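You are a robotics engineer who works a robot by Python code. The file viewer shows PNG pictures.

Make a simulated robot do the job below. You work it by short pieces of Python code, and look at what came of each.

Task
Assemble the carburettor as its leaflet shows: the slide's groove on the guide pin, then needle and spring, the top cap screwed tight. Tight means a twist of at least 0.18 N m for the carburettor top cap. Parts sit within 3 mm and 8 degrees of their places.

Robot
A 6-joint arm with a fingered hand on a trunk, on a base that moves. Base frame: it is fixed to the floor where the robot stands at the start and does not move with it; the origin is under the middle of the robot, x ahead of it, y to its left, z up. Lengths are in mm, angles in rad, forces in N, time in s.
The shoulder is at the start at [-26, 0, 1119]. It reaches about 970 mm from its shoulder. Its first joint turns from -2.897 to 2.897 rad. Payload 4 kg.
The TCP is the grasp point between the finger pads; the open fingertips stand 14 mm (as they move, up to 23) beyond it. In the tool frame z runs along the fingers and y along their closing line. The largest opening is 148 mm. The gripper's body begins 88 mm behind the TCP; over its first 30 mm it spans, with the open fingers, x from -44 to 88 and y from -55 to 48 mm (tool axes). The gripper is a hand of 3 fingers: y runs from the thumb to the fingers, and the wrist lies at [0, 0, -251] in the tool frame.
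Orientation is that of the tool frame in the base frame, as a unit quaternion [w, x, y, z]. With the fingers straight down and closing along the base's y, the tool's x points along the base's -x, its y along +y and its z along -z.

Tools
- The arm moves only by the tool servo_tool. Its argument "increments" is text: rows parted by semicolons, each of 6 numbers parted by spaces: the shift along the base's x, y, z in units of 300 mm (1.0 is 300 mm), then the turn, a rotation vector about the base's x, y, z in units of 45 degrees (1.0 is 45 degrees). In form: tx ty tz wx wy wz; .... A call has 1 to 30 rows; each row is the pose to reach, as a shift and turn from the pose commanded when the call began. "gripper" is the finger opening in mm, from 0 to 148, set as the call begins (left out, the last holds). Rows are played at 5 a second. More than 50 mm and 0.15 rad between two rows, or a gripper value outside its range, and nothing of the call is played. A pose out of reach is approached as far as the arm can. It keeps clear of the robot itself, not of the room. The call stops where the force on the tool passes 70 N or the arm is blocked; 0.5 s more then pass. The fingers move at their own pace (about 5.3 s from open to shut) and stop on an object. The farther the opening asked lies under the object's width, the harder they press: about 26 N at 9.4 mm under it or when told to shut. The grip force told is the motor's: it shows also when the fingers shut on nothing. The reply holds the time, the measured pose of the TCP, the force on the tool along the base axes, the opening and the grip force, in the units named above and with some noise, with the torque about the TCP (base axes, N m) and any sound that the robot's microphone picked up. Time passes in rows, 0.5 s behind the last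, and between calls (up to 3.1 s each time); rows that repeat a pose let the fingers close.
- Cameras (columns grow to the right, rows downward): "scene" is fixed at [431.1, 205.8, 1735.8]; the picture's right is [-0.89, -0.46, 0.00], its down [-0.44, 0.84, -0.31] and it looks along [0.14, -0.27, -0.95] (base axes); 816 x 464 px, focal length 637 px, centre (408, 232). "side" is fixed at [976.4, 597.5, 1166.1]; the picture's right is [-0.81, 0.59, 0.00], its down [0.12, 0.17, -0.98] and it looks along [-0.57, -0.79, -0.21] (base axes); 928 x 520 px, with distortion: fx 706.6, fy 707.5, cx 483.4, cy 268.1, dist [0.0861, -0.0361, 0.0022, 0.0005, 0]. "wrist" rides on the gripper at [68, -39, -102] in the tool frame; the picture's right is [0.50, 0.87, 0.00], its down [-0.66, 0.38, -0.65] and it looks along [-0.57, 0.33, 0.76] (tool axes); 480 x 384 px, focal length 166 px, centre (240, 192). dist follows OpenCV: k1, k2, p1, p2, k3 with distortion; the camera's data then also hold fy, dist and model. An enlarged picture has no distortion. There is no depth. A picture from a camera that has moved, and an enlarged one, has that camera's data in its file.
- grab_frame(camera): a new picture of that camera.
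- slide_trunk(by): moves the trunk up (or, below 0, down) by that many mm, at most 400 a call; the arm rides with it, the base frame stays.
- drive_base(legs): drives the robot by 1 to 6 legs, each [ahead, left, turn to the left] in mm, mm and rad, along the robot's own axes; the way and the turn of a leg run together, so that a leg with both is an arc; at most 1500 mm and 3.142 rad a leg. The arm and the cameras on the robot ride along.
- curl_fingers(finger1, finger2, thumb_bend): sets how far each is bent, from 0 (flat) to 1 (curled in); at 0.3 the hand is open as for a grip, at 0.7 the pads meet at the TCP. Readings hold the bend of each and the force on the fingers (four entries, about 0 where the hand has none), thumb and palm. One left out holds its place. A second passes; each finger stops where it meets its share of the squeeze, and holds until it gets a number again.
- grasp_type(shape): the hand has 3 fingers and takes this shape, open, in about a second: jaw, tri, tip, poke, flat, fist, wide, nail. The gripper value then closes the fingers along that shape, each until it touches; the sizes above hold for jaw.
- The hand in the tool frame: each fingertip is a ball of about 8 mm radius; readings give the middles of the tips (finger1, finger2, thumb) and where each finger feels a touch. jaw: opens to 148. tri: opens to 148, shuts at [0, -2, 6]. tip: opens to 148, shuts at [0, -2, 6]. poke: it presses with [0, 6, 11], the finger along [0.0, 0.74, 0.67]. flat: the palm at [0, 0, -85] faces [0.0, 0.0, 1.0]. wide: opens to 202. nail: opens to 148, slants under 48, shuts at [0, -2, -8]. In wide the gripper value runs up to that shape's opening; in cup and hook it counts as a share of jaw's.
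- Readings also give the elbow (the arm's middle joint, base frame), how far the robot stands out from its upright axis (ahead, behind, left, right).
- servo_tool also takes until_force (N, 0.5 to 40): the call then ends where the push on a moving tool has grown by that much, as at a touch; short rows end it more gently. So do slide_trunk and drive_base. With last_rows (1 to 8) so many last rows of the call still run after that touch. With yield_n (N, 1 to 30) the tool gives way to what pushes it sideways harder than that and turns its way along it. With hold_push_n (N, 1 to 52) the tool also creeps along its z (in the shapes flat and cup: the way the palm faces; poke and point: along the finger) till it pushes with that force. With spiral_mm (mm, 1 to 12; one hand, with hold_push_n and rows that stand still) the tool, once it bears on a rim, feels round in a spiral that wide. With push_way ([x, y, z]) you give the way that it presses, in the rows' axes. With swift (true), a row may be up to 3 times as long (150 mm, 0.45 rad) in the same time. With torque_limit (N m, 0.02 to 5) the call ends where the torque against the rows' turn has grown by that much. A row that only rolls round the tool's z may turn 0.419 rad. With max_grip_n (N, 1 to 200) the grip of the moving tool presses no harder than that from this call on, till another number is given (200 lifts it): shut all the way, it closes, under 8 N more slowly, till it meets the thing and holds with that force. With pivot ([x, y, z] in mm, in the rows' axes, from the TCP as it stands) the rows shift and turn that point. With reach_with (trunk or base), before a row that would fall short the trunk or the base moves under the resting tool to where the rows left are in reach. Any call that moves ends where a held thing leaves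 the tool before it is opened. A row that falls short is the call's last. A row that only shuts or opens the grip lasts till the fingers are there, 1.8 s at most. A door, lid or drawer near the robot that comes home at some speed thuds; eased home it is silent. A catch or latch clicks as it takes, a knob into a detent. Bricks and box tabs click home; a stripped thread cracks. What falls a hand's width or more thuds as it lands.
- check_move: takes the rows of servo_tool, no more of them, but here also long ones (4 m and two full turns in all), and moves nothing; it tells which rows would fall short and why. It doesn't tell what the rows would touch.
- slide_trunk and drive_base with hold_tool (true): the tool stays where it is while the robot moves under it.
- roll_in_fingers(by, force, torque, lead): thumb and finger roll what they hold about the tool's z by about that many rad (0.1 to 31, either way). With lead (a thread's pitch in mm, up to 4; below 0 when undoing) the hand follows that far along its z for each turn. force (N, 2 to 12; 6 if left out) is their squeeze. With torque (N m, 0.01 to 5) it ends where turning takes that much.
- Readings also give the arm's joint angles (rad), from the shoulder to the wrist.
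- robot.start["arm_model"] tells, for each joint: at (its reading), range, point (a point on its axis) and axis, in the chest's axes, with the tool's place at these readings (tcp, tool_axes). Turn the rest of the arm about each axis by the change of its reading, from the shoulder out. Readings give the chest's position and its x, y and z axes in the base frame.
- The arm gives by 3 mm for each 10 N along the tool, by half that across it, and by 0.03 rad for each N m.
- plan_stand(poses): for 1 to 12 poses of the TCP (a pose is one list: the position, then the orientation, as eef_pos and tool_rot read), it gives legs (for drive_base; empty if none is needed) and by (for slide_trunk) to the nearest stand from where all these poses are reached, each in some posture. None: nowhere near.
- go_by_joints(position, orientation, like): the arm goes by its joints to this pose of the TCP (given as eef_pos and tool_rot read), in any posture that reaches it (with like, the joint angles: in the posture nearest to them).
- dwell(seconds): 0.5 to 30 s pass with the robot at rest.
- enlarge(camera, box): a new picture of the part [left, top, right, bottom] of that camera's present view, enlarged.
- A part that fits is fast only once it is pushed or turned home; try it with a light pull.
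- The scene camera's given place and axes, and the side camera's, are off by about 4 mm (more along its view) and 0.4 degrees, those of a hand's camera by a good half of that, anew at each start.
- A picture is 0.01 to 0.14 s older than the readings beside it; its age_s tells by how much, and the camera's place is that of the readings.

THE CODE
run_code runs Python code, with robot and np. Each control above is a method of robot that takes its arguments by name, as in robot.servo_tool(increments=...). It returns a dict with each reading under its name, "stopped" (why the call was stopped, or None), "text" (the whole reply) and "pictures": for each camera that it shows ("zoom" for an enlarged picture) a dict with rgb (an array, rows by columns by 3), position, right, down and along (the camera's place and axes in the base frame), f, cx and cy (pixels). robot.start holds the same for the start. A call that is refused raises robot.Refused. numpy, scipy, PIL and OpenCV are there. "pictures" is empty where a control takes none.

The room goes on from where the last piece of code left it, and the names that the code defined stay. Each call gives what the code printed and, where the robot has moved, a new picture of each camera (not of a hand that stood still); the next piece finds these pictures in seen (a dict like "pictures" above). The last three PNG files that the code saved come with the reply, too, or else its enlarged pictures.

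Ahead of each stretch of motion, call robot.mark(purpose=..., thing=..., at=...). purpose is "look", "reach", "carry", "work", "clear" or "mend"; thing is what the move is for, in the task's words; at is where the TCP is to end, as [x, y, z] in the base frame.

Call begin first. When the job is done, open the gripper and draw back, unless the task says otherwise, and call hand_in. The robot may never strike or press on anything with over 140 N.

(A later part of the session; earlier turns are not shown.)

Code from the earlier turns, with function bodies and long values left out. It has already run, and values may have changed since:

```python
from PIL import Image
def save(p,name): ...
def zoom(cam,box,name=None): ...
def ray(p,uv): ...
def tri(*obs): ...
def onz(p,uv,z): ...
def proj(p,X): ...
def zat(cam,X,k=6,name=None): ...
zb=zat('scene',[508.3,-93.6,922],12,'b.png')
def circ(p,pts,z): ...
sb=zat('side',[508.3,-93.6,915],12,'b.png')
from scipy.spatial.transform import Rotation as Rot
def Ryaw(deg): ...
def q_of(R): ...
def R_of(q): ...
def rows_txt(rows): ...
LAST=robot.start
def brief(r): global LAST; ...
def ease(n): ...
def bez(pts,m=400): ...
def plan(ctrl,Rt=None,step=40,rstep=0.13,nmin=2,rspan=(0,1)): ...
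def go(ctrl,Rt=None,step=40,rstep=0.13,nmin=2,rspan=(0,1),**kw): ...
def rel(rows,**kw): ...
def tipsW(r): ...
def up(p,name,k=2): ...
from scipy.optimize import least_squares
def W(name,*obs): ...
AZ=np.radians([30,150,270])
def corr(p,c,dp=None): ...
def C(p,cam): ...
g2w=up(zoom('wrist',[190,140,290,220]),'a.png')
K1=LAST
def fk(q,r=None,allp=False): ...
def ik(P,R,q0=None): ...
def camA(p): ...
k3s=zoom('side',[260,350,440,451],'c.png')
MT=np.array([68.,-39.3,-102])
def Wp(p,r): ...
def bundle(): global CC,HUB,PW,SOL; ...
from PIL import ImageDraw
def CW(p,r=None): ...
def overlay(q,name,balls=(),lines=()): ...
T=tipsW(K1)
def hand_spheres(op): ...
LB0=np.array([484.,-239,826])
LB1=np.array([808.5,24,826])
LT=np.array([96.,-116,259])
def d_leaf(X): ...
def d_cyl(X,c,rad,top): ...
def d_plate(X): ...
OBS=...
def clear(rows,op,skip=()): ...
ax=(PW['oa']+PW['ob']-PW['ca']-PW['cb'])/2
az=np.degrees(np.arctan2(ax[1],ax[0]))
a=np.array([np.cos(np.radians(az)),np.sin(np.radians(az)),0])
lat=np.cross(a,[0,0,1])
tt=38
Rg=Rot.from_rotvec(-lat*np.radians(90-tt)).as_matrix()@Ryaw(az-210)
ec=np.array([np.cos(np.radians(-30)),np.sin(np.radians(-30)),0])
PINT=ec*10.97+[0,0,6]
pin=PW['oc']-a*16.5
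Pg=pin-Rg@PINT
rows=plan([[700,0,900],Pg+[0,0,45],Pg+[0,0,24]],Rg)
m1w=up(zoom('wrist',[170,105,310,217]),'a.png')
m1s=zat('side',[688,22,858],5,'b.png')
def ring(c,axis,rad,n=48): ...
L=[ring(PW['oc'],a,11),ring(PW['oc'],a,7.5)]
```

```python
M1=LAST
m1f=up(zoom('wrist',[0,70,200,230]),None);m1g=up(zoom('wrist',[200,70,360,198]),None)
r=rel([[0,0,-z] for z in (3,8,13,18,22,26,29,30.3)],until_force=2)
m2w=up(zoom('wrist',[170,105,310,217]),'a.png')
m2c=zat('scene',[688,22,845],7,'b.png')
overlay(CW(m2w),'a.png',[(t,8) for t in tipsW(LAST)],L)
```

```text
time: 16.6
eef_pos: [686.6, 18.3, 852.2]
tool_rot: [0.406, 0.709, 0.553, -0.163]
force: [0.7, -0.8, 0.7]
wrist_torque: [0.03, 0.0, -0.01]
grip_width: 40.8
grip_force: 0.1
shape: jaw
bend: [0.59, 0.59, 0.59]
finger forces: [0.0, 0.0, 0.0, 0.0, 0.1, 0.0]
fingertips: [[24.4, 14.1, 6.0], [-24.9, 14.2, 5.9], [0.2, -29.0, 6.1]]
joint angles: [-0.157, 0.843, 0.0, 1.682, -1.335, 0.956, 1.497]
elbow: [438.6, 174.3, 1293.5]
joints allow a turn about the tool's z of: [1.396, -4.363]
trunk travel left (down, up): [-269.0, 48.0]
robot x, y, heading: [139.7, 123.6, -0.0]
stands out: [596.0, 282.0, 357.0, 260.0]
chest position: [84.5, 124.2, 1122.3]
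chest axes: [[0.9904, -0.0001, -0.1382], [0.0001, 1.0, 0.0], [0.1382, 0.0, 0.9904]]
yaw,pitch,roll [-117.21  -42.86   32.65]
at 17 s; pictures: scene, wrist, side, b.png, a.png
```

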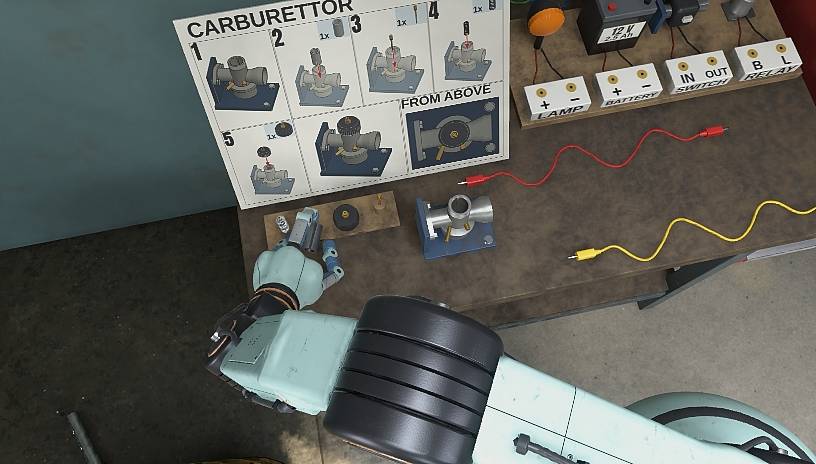

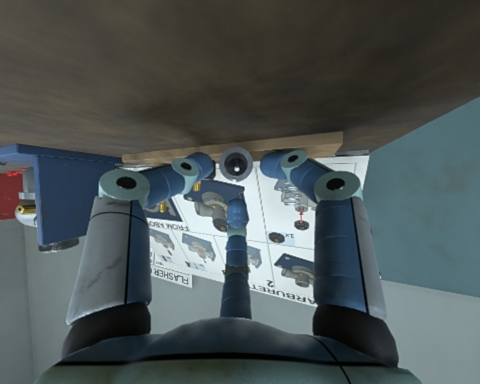

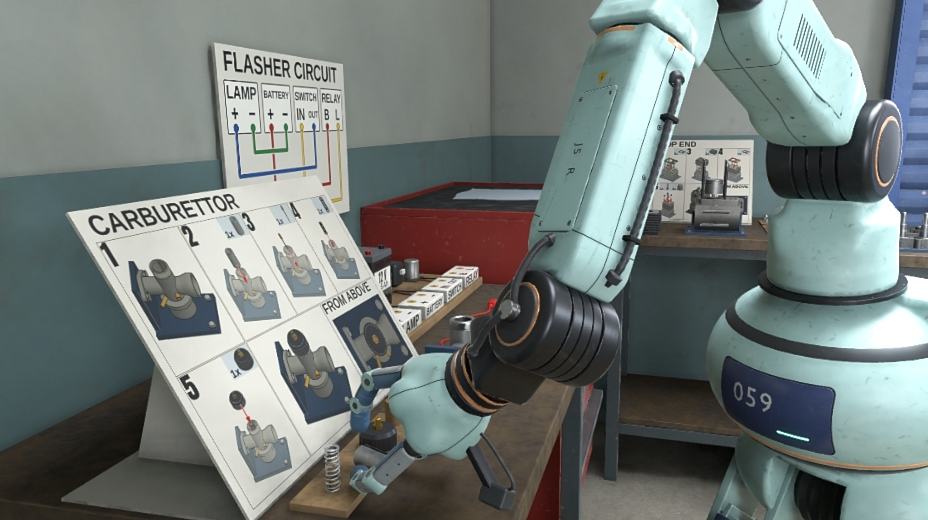

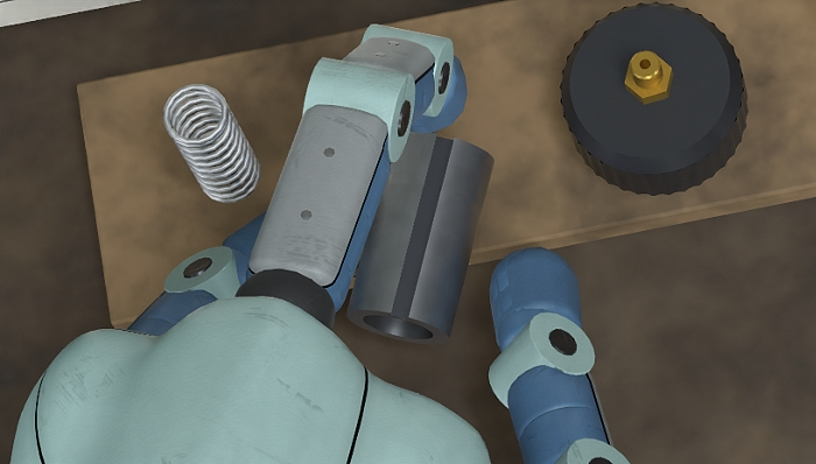

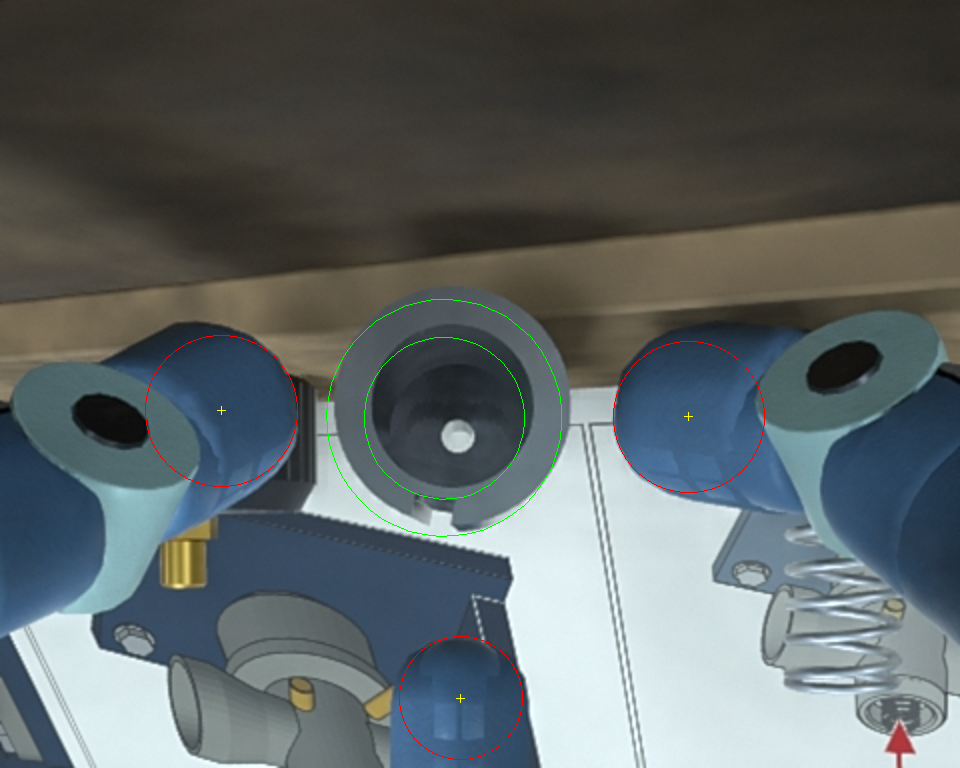

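```python
r=robot.curl_fingers(finger1=0.7,thumb_bend=0.7);brief(r)
m3w=up(zoom('wrist',[170,105,310,217]),'a.png')
m3c=zat('scene',[688,22,845],7,'b.png')
```

```text
time: 17.9
eef_pos: [686.6, 18.4, 852.4]
tool_rot: [0.406, 0.709, 0.553, -0.163]
force: [0.2, 0.0, -0.2]
mean force: [0.02, -0.11, -0.09]
wrist_torque: [0.01, 0.03, 0.02]
grip_width: 18.9
grip_force: 3.2
shape: fingers
bend: [0.6, 0.59, 0.69]
finger forces: [3.2, 0.0, 0.1, 0.1, 3.3, 0.0]
fingertips: [[19.0, 13.4, 10.0], [-24.9, 14.2, 5.9], [-0.1, -14.8, 8.3]]
touch: [[16.6, 7.5, 10.1], -, [2.9, -10.2, 9.0]]
joint angles: [-0.157, 0.841, 0.0, 1.682, -1.337, 0.956, 1.497]
elbow: [438.6, 174.3, 1293.5]
trunk travel left (down, up): [-269.0, 48.0]
robot x, y, heading: [139.7, 123.6, -0.0]
stands out: [591.0, 282.0, 357.0, 260.0]
chest position: [84.5, 124.2, 1122.3]
chest axes: [[0.9904, -0.0001, -0.1382], [0.0001, 1.0, 0.0], [0.1382, 0.0, 0.9904]]
yaw,pitch,roll [-117.21  -42.86   32.65]
at 18 s; pictures: scene, wrist, side, a.png, b.png
```

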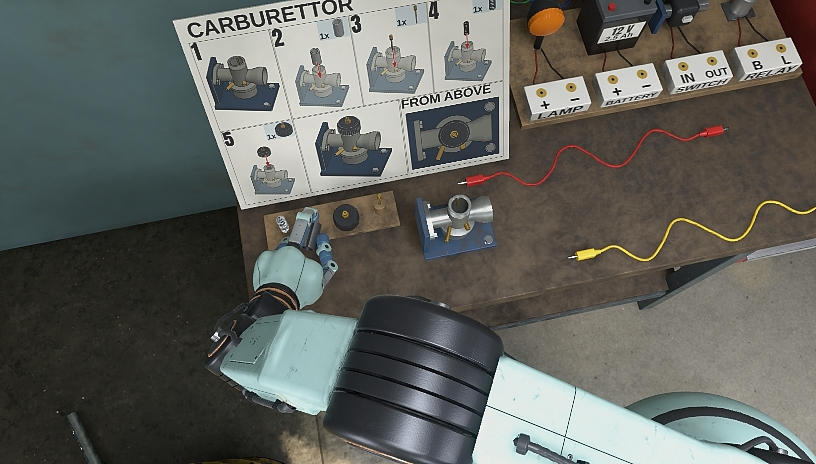

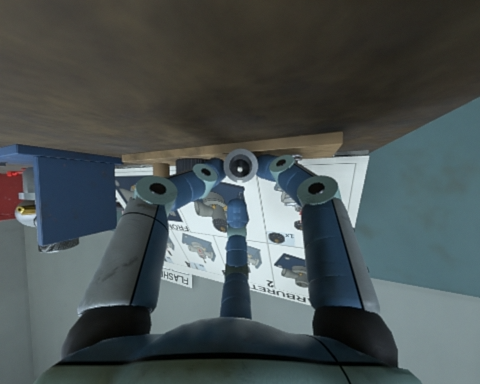

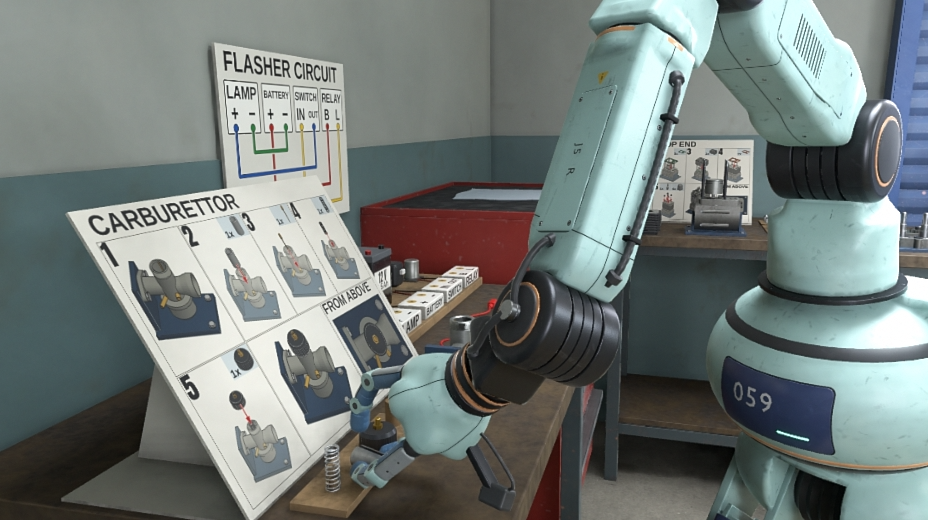

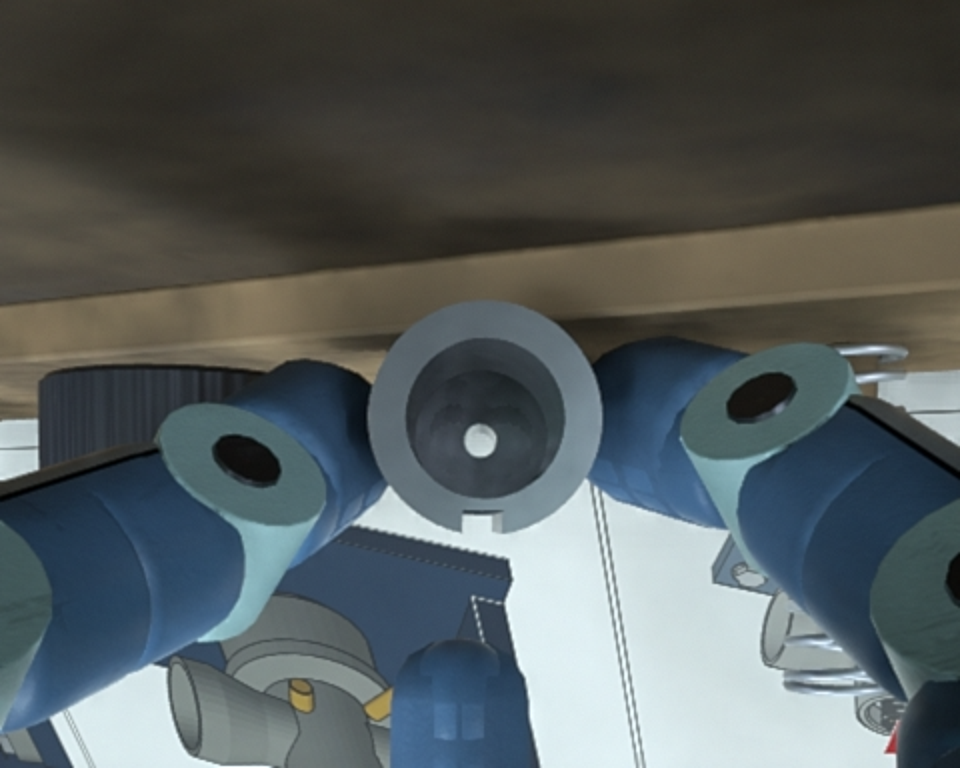

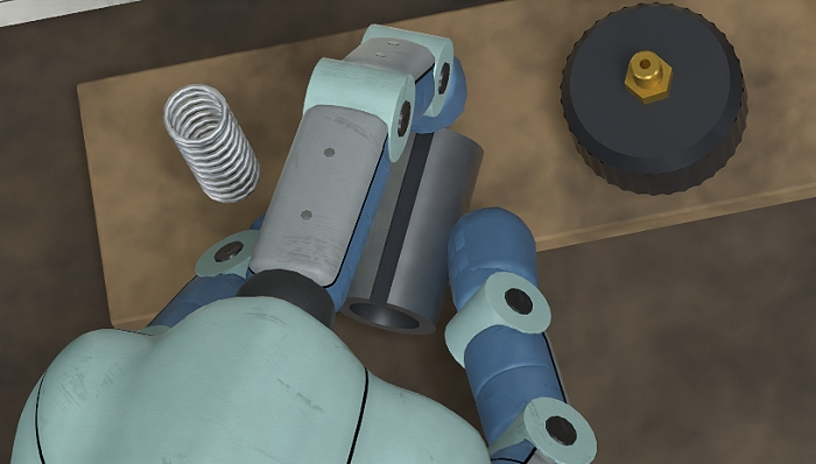

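```python
robot.mark(purpose='carry',thing='slide',at=[515,-108,950])
r=go([[686.6,18.4,880],[678,22,915]],None,step=13)
m4w=up(zoom('wrist',[200,130,280,194]),'a.png')
m4c=zat('scene',[680,24,905],7,'b.png')
```

```text
time: 19.9
eef_pos: [677.9, 22.1, 915.1]
tool_rot: [0.406, 0.709, 0.553, -0.162]
force: [-0.4, 0.3, -1.8]
wrist_torque: [-0.03, 0.01, 0.0]
grip_width: 18.1
grip_force: 5.9
shape: fingers
bend: [0.57, 0.59, 0.71]
finger forces: [6.1, 0.0, 0.0, 0.1, 5.8, 0.1]
fingertips: [[23.5, 15.9, 12.7], [-24.9, 14.2, 5.9], [0.2, -5.4, 5.1]]
touch: [[20.0, 13.0, 9.7], -, [3.9, -1.7, 7.1]]
joint angles: [-0.169, 0.696, 0.0, 1.751, -1.276, 0.983, 1.41]
elbow: [411.5, 168.4, 1341.3]
joints allow a turn about the tool's z of: [1.571, -4.363]
trunk travel left (down, up): [-269.0, 48.0]
robot x, y, heading: [139.7, 123.6, -0.0]
stands out: [584.0, 282.0, 357.0, 260.0]
chest position: [84.6, 124.2, 1122.3]
chest axes: [[0.9904, -0.0001, -0.1382], [0.0001, 1.0, 0.0], [0.1382, 0.0, 0.9904]]
yaw,pitch,roll [-117.2   -42.77   32.71]
at 20 s; pictures: scene, wrist, side, a.png, b.png
```

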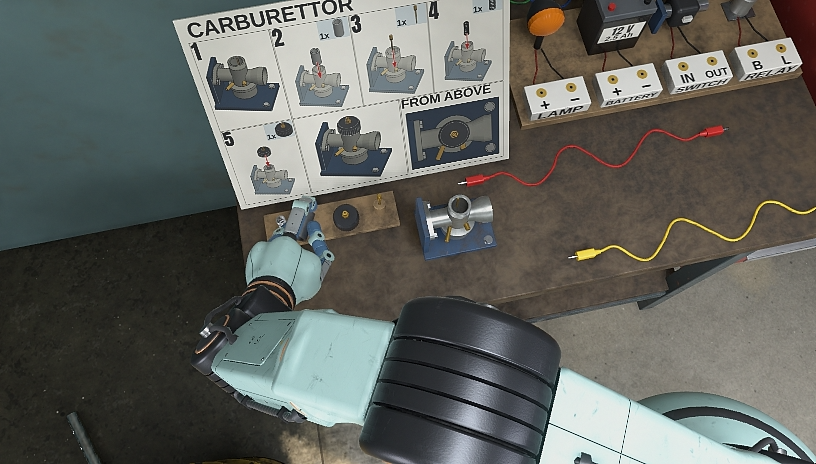

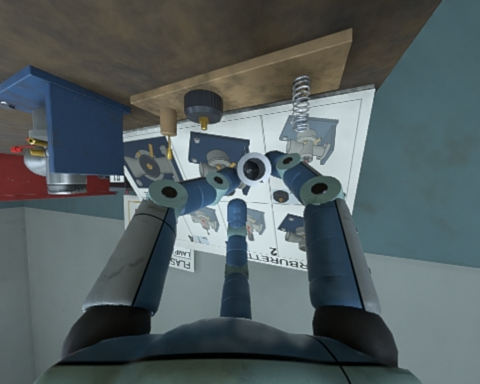

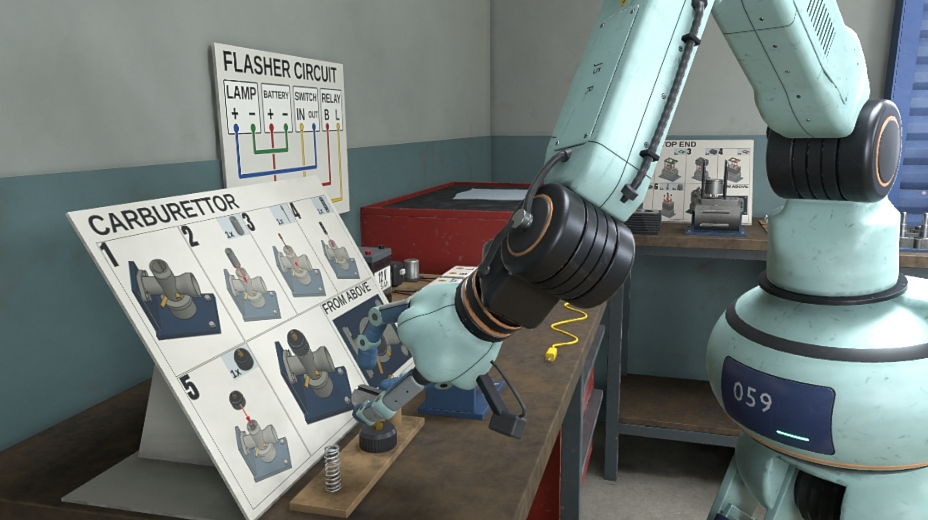

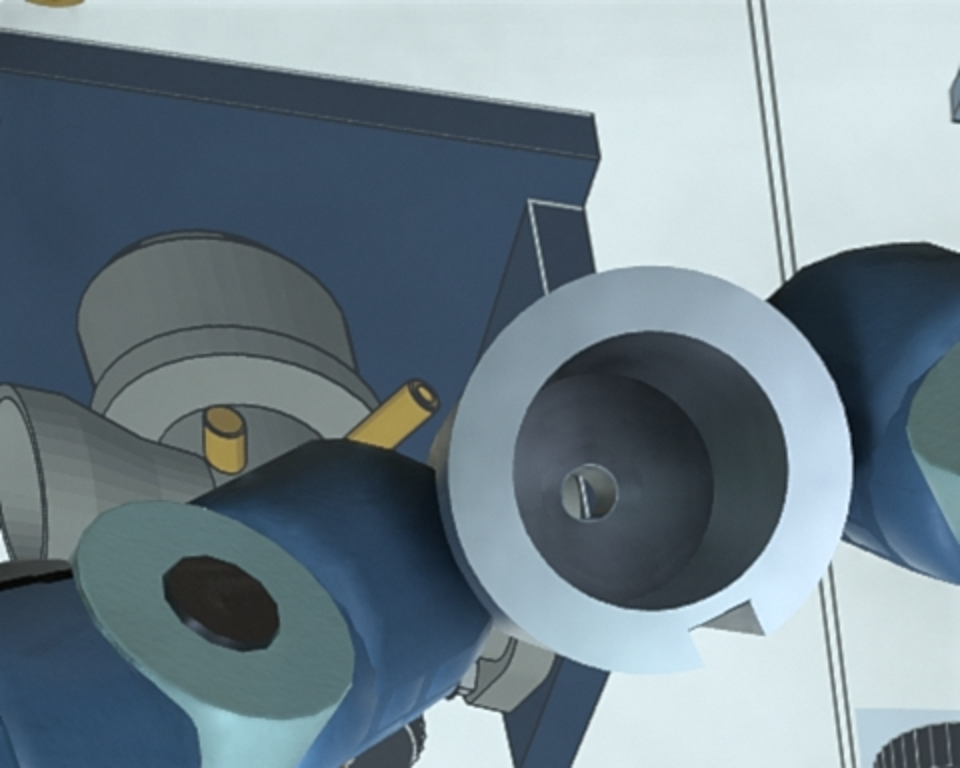

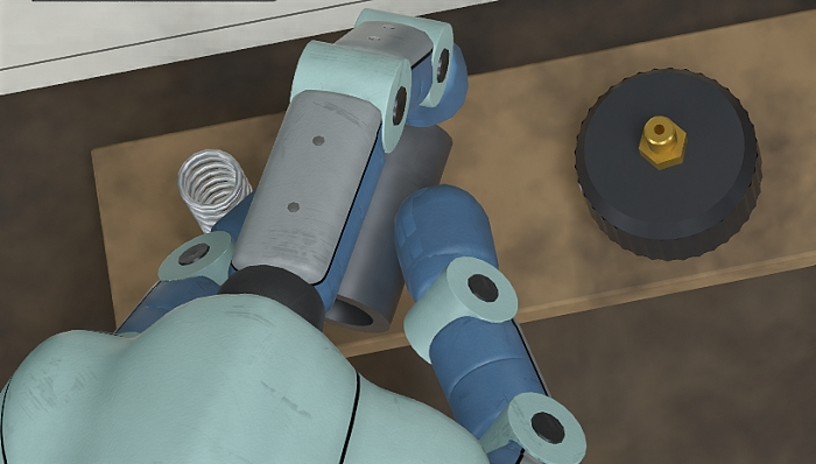

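```python
M4=LAST
m5w=up(zoom('wrist',[220,140,290,196]),'a.png')
m5c=zat('scene',[685,24,905],12,'b.png')
m5s=zat('side',[685,24,905],8,'c.png')
print(m4w['f'],m4w['cx'],m4w['cy'],m5w['f'],m5w['cx'],m5w['cy'])
```

```text
1995.0 480.0 744.0 2280.0 274.2 713.2
at 20 s; pictures: a.png, b.png, c.png
```

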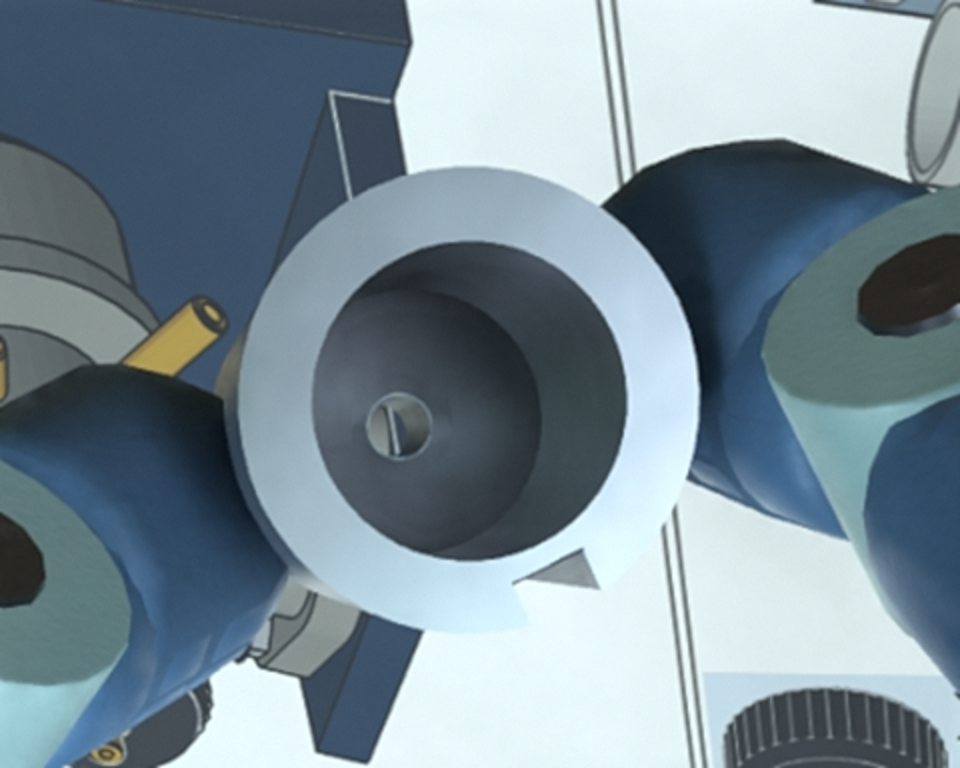

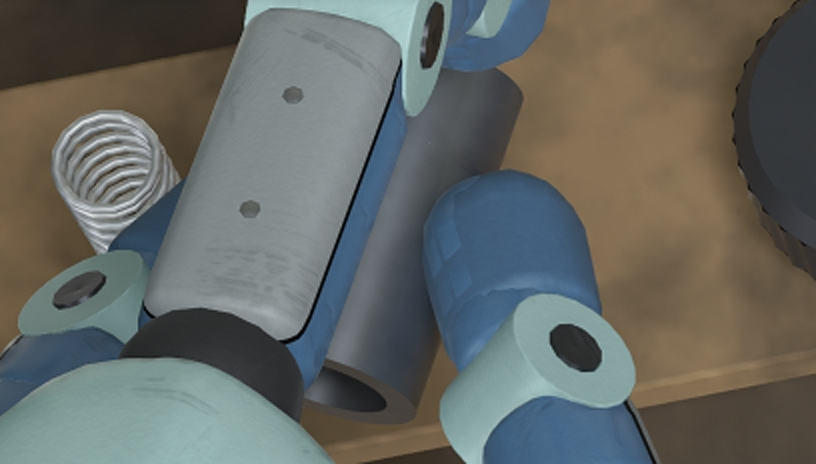

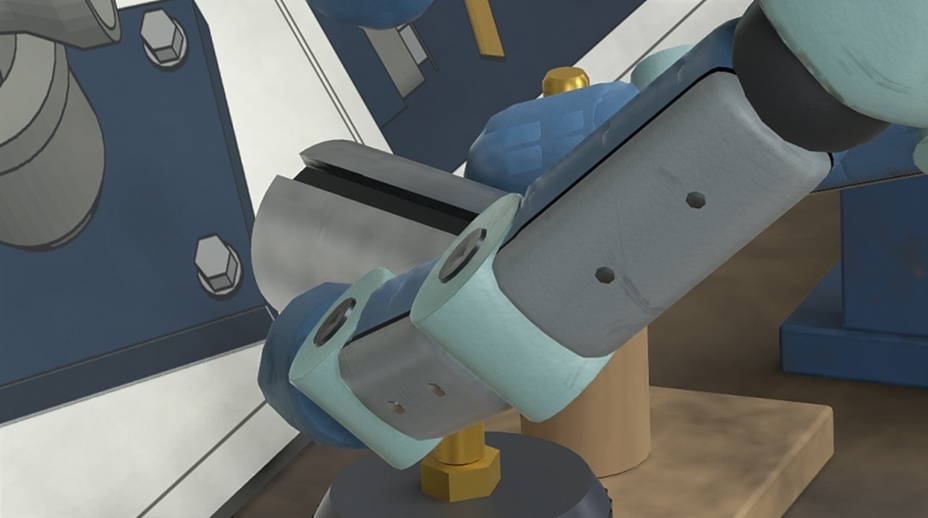

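```python
def fit_part(obs,P0,R0_,extra0=()):
    """obs: ('pt',cam,uv,local or fn(extra)) or ('ring',cam,uv,rad,z or fn(extra))"""
    t=np.linspace(0,2*np.pi,721)
    def f(x):
        R=R0_@Rot.from_rotvec(x[3:6]).as_matrix();P=x[:3];ex=x[6:];out=[]
        for o in obs:
            if o[0]=='pt':
                l=o[3](ex) if callable(o[3]) else o[3]
                out+=list(proj(o[1],P+R@np.array(l,float))-o[2])
            elif o[0]=='ring':
                z=o[4](ex) if callable(o[4]) else o[4]
                U=proj(o[1],P+np.c_[o[3]*np.cos(t),o[3]*np.sin(t),0*t+z]@R.T)
                i=min(np.argmin(np.linalg.norm(U-o[2],axis=1)),719);d=U[i+1]-U[i];d/=np.linalg.norm(d)
                e=np.array(o[2])-U[i];out.append(e[0]*d[1]-e[1]*d[0])
            else: # silhouette of the cylinder
                oo,d=ray(o[1],o[2]);n=np.cross(d,R[:,2]);n/=np.linalg.norm(n)
                out.append((abs((P-oo)@n)-o[3])*o[1]['f']/np.linalg.norm(P-oo))
        return np.r_[out,(ex-np.array(extra0))/5,x[3:6]*1e-2]
    s=least_squares(f,np.r_[P0,0,0,0,extra0],x_scale=np.r_[1,1,1,.02,.02,.02,np.ones(len(extra0))],diff_step=None)
    print('res',np.round(s.fun,1),'extra',s.x[6:])
    return s.x[:3],R0_@Rot.from_rotvec(s.x[3:6]).as_matrix()
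w_,s_,c_=CW(m5w),C(m5s,'side'),C(m5c,'scene')
GO,GI,GW=10.83,8.5,1.92
ow=[('ring',w_,u,11,0) for u in [(238,400),(470,167),(700,395),(470,633)]]+[('ring',w_,u,7.5,0) for u in [(312,400),(470,241),(627,398),(470,561)]]
ow+=[('pt',w_,(530,623),(GO,-GW,0)),('pt',w_,(600,589),(GO,GW,0)),('pt',w_,(512,582),(GI,-GW,0)),('pt',w_,(583,548),(GI,GW,0))]
ow+=[('ring',w_,u,7.5,lambda e:-e[0]) for u in [(541,420),(405,288),(470,539)]]+[('pt',w_,(399,427),lambda e:(0,0,-e[1])),('ring',w_,(232,346),11,-40),('ring',w_,(345,607),11,-40)]
of=[('pt',s_,(302,152),(GO,-GW,-40)),('pt',s_,(277,175),(GO,GW,-40)),('ring',s_,(251,240),11,-40),('sil',s_,(500,192),11),('ring',c_,(416,410),11,0),('ring',c_,(385,422),11,0),('ring',c_,(386,403),7.5,0),('ring',c_,(522,97),11,-40)]
x_=np.array([0,0,1.]);Rs0=np.c_[x_,np.cross(a,x_),a]@Rot.from_euler('z',25,degrees=True).as_matrix()
Ps,Rs=fit_part(ow+of,[683,38,905],Rs0,(24,29));print(Ps,Rs.T*100)
Rt_=R_of(LAST['tool_rot']);Pt_=np.array(LAST['eef_pos'])
PsT,RsT=Rt_.T@(Ps-Pt_),Rt_.T@Rs;print(PsT,RsT.T*100)
for tch in ([20,13,9.7],[3.9,-1.7,7.1],*LAST['fingertips']): print(RsT.T@(np.array(tch)-PsT))
d=PW['basec2']-PW['basec1'];PIN=np.degrees(np.arctan2(d[1],d[0]))+90;print(PIN)
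Rgoal=Rot.from_euler('z',PIN,degrees=True).as_matrix()
Ri=Rgoal@RsT.T
def tcp_for(hbot): return PW['bore']+[0,0,40+hbot]-Ri@PsT
print(Ri[:,2],tcp_for(-10));q,c=ik(tcp_for(-10),Ri,[.6,.8,0,1.3,.2,1.6,-.9]);wc=fk(q,allp=True)[2][5];print(q,wc,d_leaf(wc))
```

```text
res [-2.6 -2.4 -4.5 -1.  -1.9 -2.9 -2.9 -1.6 -0.   0.2  0.8 -0.7 -2.5 -2.2 -2.5 -3.1  0.6 -2.8  2.2  0.4  1.3  1.8 -2.1 -2.1  1.2  0.4 -0.5 -0.2  0.6
 -6.9  1.7 -6.  -1.8 -0.7 -0.6 -0.   0.   0. ] extra [20.72 26.  ]
[684.91  40.37 903.96] [[ 43.39   6.48  89.86]
 [ 87.82  19.2  -43.8 ]
 [-20.09  97.92   2.64]]
[21.85  0.94 -5.38] [[-42.23  75.02 -50.88]
 [ 71.75  61.96  31.82]
 [ 55.4  -23.07 -79.99]]
[  2.16  10.95 -15.87]
[ -0.75 -10.54 -19.32]
[  1.33  16.21 -17.  ]
[ 23.95 -21.73 -37.98]
[ -0.95 -16.12 -18.91]
-51.371154912136916
[-0.07  0.6  -0.8 ] [ 499.22 -111.33  938.32]
[ 0.77  0.67  0.    1.6   0.49  1.35 -0.77] [ 516.52 -260.79 1138.86] 124.90601021526011
at 20 s; pictures: none, as the robot has not moved
```

```python
Ph=tcp_for(16)
rows=plan([[665,25,1010],Ph+[10,15,70],Ph],Ri,rstep=0.1)
clear(rows,41)
print(Ph,np.degrees(np.linalg.norm(rows[-1][3:])*np.pi/4))
clear(plan([tcp_for(-10)],Ri)[-2:],41)
```

```text
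25 rows {'table': (71.2, 'f2', 0), 'leaflet': (78.5, 'wrist', 24), 'spring': (32.6, 'f0', 0), 'needle': (83.2, 'f2', 0), 'cap': (53.8, 'f2', 0), 'plate': (61.9, 'f0', 24), 'tower': (14.2, 'f1', 24)}
q end [ 0.78  0.63  0.    1.59  0.48  1.39 -0.74] max dq [0.08 0.05 0.   0.03 0.18 0.08 0.21] min j6 0.6912556574473202
every row is in reach
fingertips at the last pose, as now bent (base frame): [[520.0, -89.0, 964.0], [504.0, -130.0, 942.0], [493.0, -107.0, 961.0]]
[ 499.22 -111.33  964.32] 88.49033336616688
2 rows {'table': (86.6, 'f1', 1), 'leaflet': (64.9, 'wrist', 1), 'spring': (227.7, 'f0', 0), 'needle': (100.8, 'f0', 0), 'cap': (150.5, 'f0', 0), 'plate': (38.5, 'f0', 0), 'tower': (5.4, 'f1', 0)}
q end [ 0.77  0.67  0.    1.6  -2.65 -1.35  2.38] max dq [0.   0.01 0.   0.01 0.   0.01 0.  ] min j6 -1.348412720465087
every row is in reach
fingertips at the last pose, as now bent (base frame): [[520.0, -89.0, 938.0], [504.0, -130.0, 916.0], [493.0, -107.0, 935.0]]
at 20 s; pictures: scene, wrist, side
```

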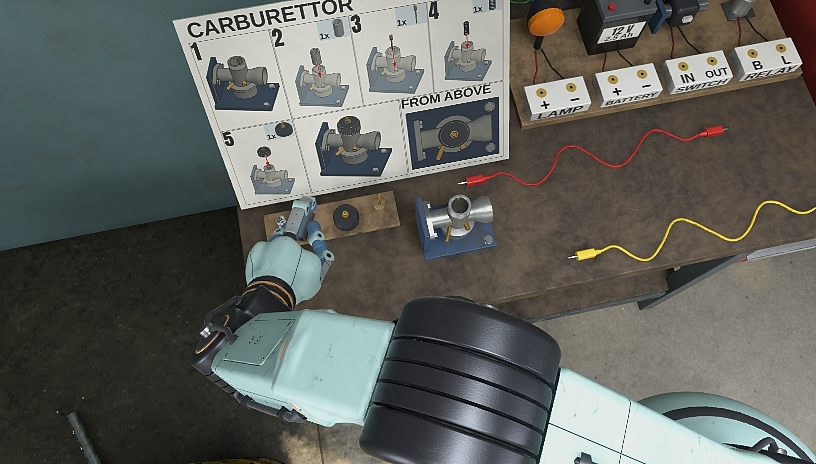

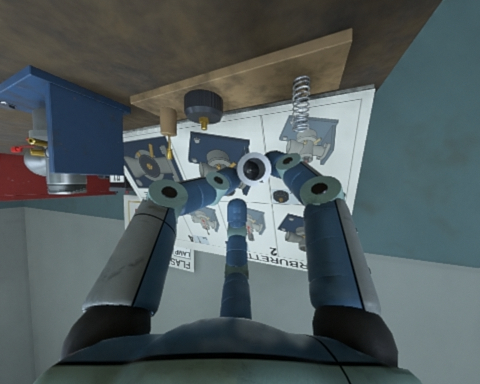

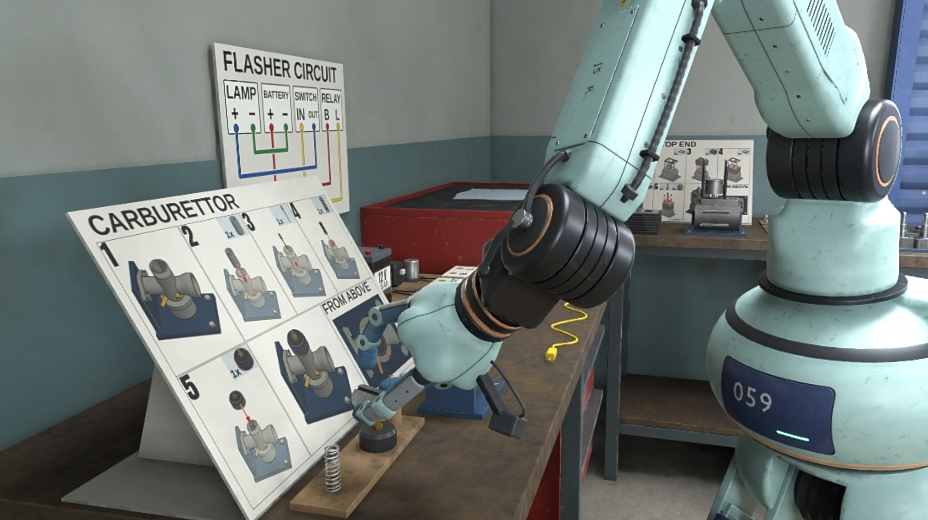

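```python
robot.mark(purpose='carry',thing='slide',at=[float(v) for v in tcp_for(-10)])
r=go([[665,25,1010],Ph+[0,0,70],Ph],Ri,rstep=0.1)
n1w=up(zoom('wrist',[210,130,300,202]),'a.png')
n1c=zat('scene',[507,-98,950],10,'b.png')
n1s=zat('side',[507,-98,950],7,'c.png')
```

```text
time: 25.2
eef_pos: [497.9, -110.8, 963.1]
tool_rot: [-0.272, 0.757, 0.573, 0.155]
force: [0.6, -0.5, -0.6]
wrist_torque: [-0.02, 0.02, 0.01]
grip_width: 18.1
grip_force: 5.9
shape: fingers
bend: [0.57, 0.59, 0.71]
finger forces: [6.1, 0.0, 0.0, 0.0, 6.0, 0.0]
fingertips: [[23.5, 15.9, 12.7], [-24.9, 14.2, 5.9], [0.2, -5.4, 5.1]]
touch: [[19.8, 13.6, 9.7], -, [3.7, -1.7, 6.8]]
joint angles: [0.771, 0.632, 0.0, 1.587, 0.473, 1.393, -0.738]
elbow: [330.8, -52.2, 1370.1]
joints allow a turn about the tool's z of: [3.665, -2.269]
trunk travel left (down, up): [-269.0, 48.0]
robot x, y, heading: [139.7, 123.6, -0.0]
stands out: [435.0, 282.0, 357.0, 450.0]
chest position: [84.6, 124.1, 1122.3]
chest axes: [[0.9904, 0.0, -0.1383], [0.0001, 1.0, 0.0001], [0.1383, -0.0001, 0.9904]]
yaw,pitch,roll [-110.62   33.14  -16.25]
at 25 s; pictures: scene, wrist, side, a.png, b.png, c.png
```

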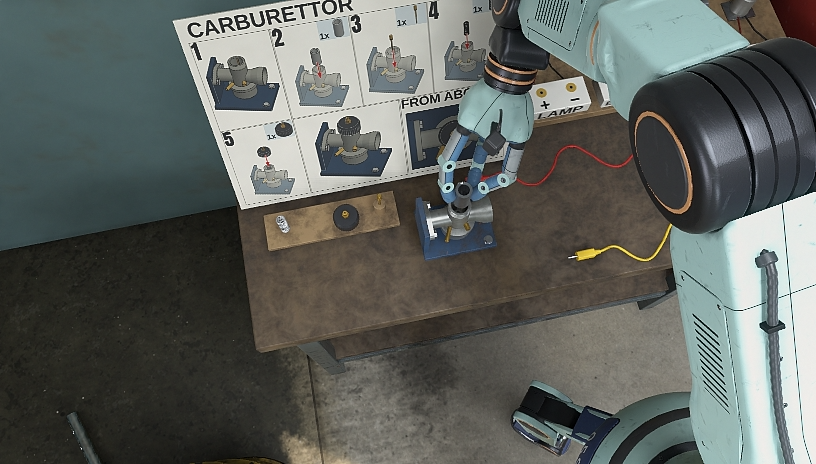

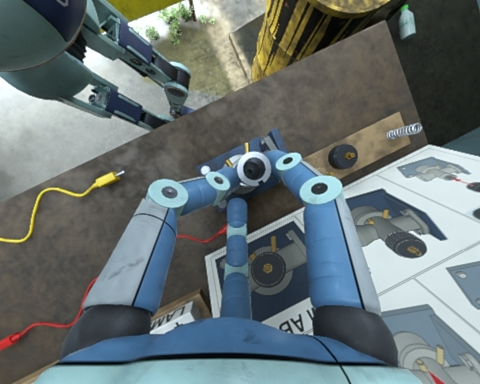

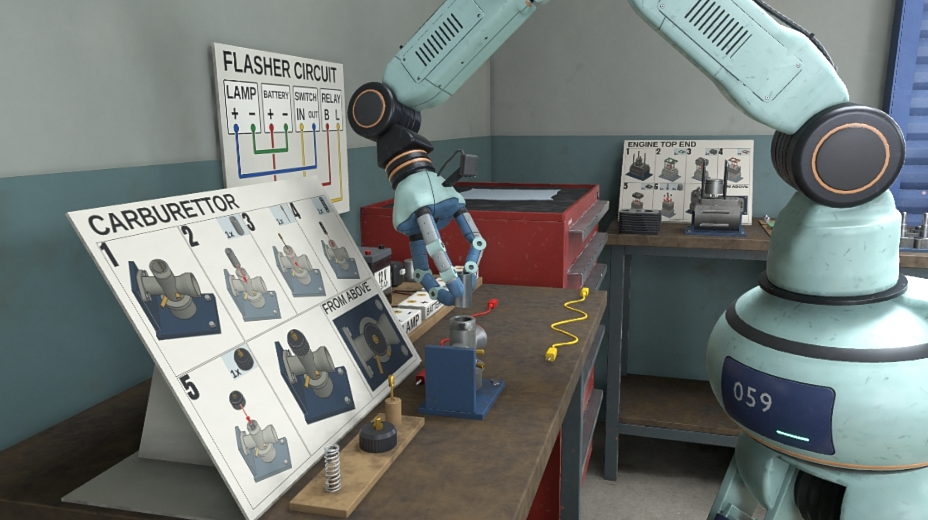

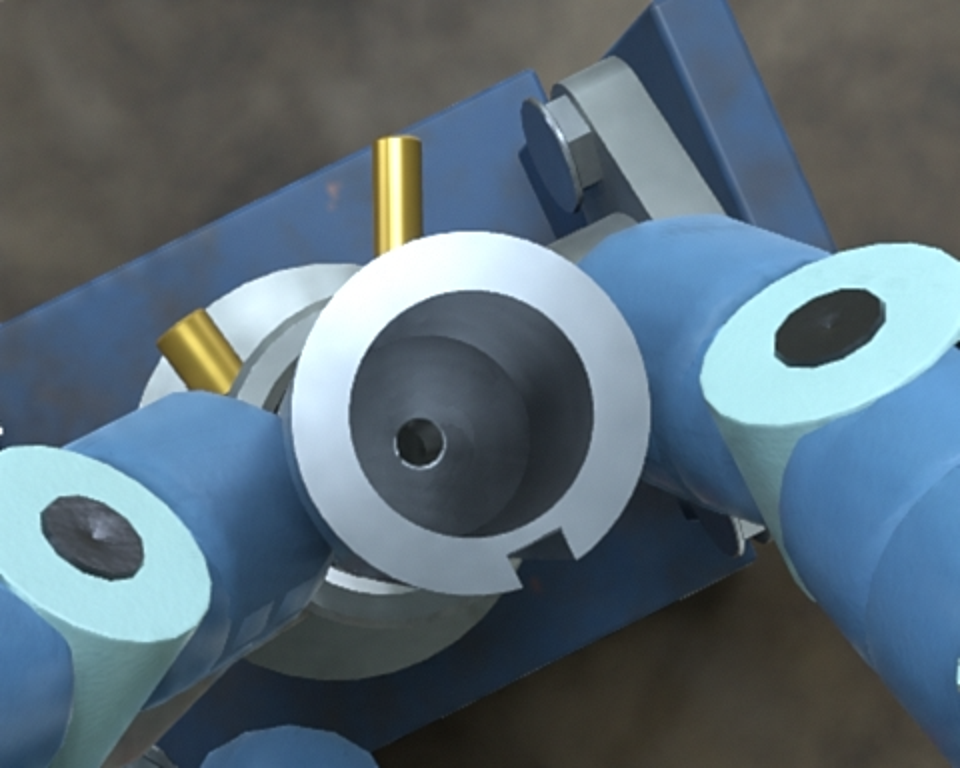

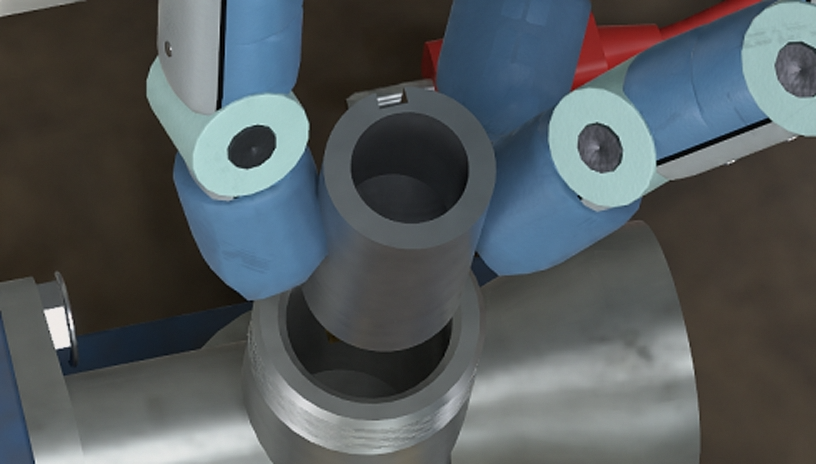

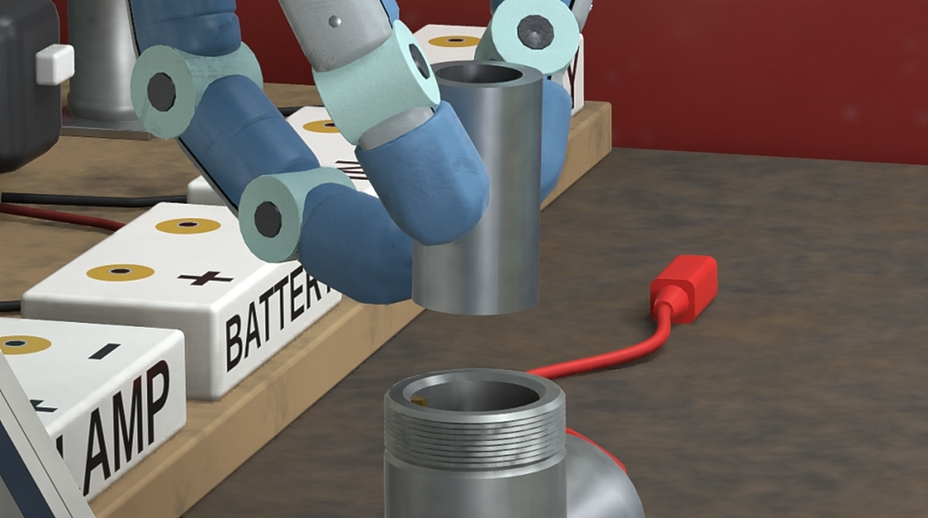

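```python
N1=LAST
s_,c_,w_=C(n1s,'side'),C(n1c,'scene'),CW(n1w)
BORE,e=tri((C(zb,'scene'),(410,216)),(C(sb,'side'),(466,146)));print('bore',BORE,e)
of=[('ring',c_,u,11,0) for u in [(324,168),(495,167),(409,249)]]+[('ring',c_,u,7.5,0) for u in [(351,168),(468,167),(410,112),(409,223)]]
of+=[('pt',c_,(379,110),(GI,GW,0)),('pt',c_,(408,105),(GI,-GW,0)),('ring',c_,(383,352),11,-40),('sil',c_,(304,275),11),('sil',c_,(466,282),11)]
of+=[('pt',s_,(479,73),(0,0,0)),('sil',s_,(543,80),11),('sil',s_,(538.5,295),11),('sil',s_,(412,295),11),('ring',s_,(475,315),11,-40)]
Ps,Rs=fit_part(of,BORE+[0,0,56],Rgoal)
print(Ps-BORE,Ps-40*Rs[:,2]-BORE,Rot.from_matrix(Rs@Rgoal.T).as_rotvec(degrees=True))
def slide_lines(Ps,Rs):
    g=np.array([(GO,-GW,0),(GI,-GW,0),(GI,GW,0),(GO,GW,0)])
    return [ring(Ps,Rs[:,2],11),ring(Ps,Rs[:,2],7.5),ring(Ps-40*Rs[:,2],Rs[:,2],11),Ps+g@Rs.T]
BL=[ring(BORE,[0,0,1],12.5),ring(BORE,[0,0,1],15)]
for q,n in ((c_,'a.png'),(s_,'b.png'),(w_,'c.png')): overlay(q,n,[],slide_lines(Ps,Rs)+BL)
# groove against the base plate's edges in the wrist picture
g=np.array([onz(w_,u,Ps[2]) for u in [(524,590),(508,556),(561,527),(577,560)]]).mean(0);cc_=circ(w_,[(349,413),(471,290),(594,412),(471,536)],Ps[2])
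print('groove',np.degrees(np.arctan2(*(g[:2]-cc_[0])[::-1])),cc_)
for u,v in (((0,324),(530,69)),((380,748),(755,565))):
    d=onz(w_,v,828)-onz(w_,u,828);print('pin',np.degrees(np.arctan2(d[1],d[0]))-90)
```

```text
bore [506.97 -97.71 924.53] [array([ 0., -0.,  0.]), array([-0.,  0., -0.])]
res [ 1.   0.6  0.   0.5  0.1 -0.6  0.  -0.2 -0.3  0.  -1.4 -1.9 -2.9 -2.6  0.9  1.2 -0.3 -1.2  1.4  0.1 -0.  -0.   0. ] extra []
[-1.13  0.75 56.94] [-0.81 -0.3  16.95] [-1.5  -0.45  0.99]
groove -50.30698023649207 (array([505.45, -96.68]), np.float64(14.808186929050782), array([ 0.05, -0.05,  0.05, -0.05]))
pin -51.1740294615144
pin -51.34777729773694
at 25 s; pictures: a.png, b.png, c.png
```

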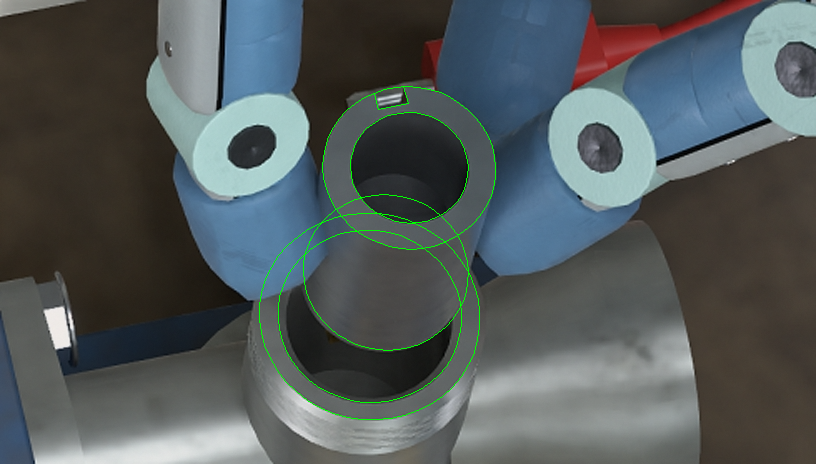

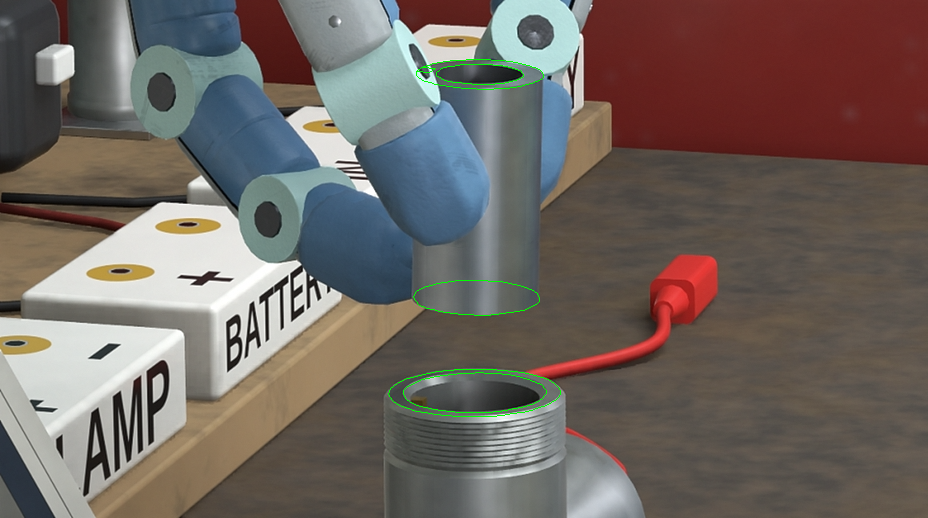

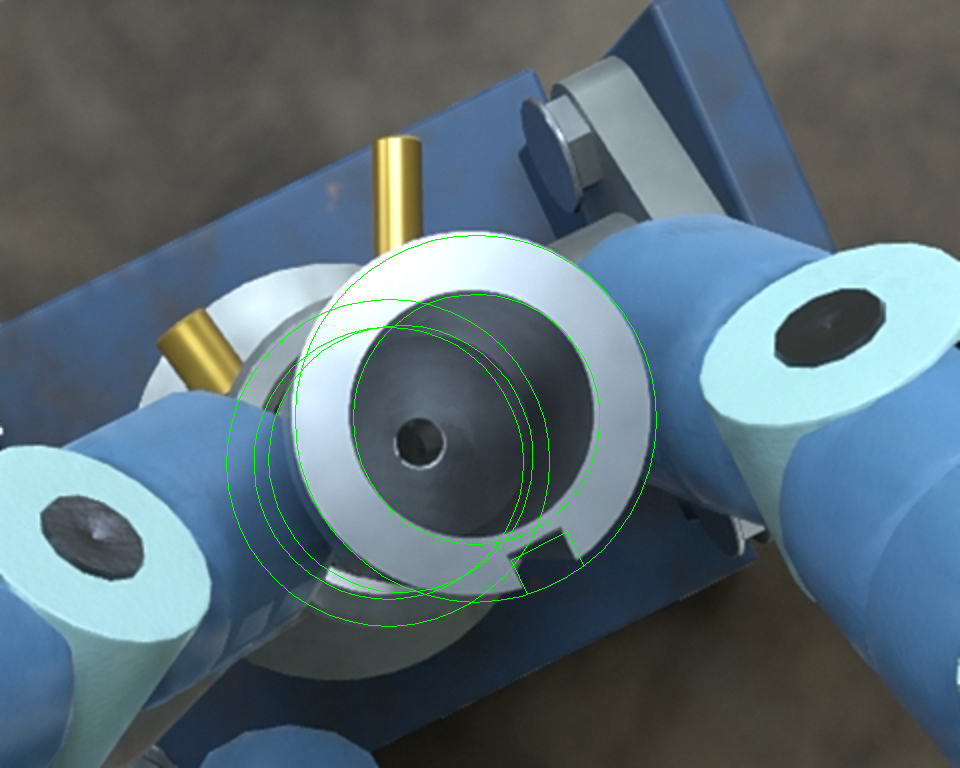

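```python
piv=Ps-40*Rs[:,2]-np.array(LAST['eef_pos'])
rows=[[0.75*w,0.15*w,-z,1.1*w,0.4*w,-1.0*w] for w,z in [(.3,2),(.7,6),(1,10),(1,13),(1,14.7)]]
r=rel(rows,pivot=[float(v) for v in piv],until_force=3)
n2c=zat('scene',[507,-98,940],10,None);n2s=zat('side',[507,-98,940],9,None)
P2=BORE+[0,0,42.2]
for q,n in ((C(n2c,'scene'),'a.png'),(C(n2s,'side'),'b.png')): overlay(q,n,[],slide_lines(P2,Rgoal))
```

```text
time: 26.6
eef_pos: [500.0, -112.0, 948.0]
tool_rot: [-0.28, 0.761, 0.562, 0.164]
force: [-0.2, -0.9, -0.7]
wrist_torque: [-0.04, 0.01, 0.01]
grip_width: 18.1
grip_force: 6.0
shape: fingers
bend: [0.57, 0.59, 0.71]
finger forces: [6.1, 0.1, 0.1, 0.0, 6.0, 0.1]
fingertips: [[23.5, 15.9, 12.7], [-24.9, 14.2, 5.9], [0.2, -5.4, 5.1]]
touch: [[19.2, 12.8, 9.9], -, [4.1, -1.4, 6.6]]
joint angles: [0.777, 0.665, 0.0, 1.583, 0.494, 1.382, -0.744]
elbow: [334.5, -58.2, 1360.7]
joints allow a turn about the tool's z of: [3.665, -2.269]
trunk travel left (down, up): [-269.0, 48.0]
robot x, y, heading: [139.7, 123.6, -0.0]
stands out: [432.0, 282.0, 357.0, 454.0]
chest position: [84.5, 124.2, 1122.3]
chest axes: [[0.9904, 0.0, -0.1382], [0.0001, 1.0, 0.0], [0.1382, 0.0, 0.9904]]
yaw,pitch,roll [-112.41   34.35  -17.03]
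at 27 s; pictures: scene, wrist, side, a.png, b.png
```

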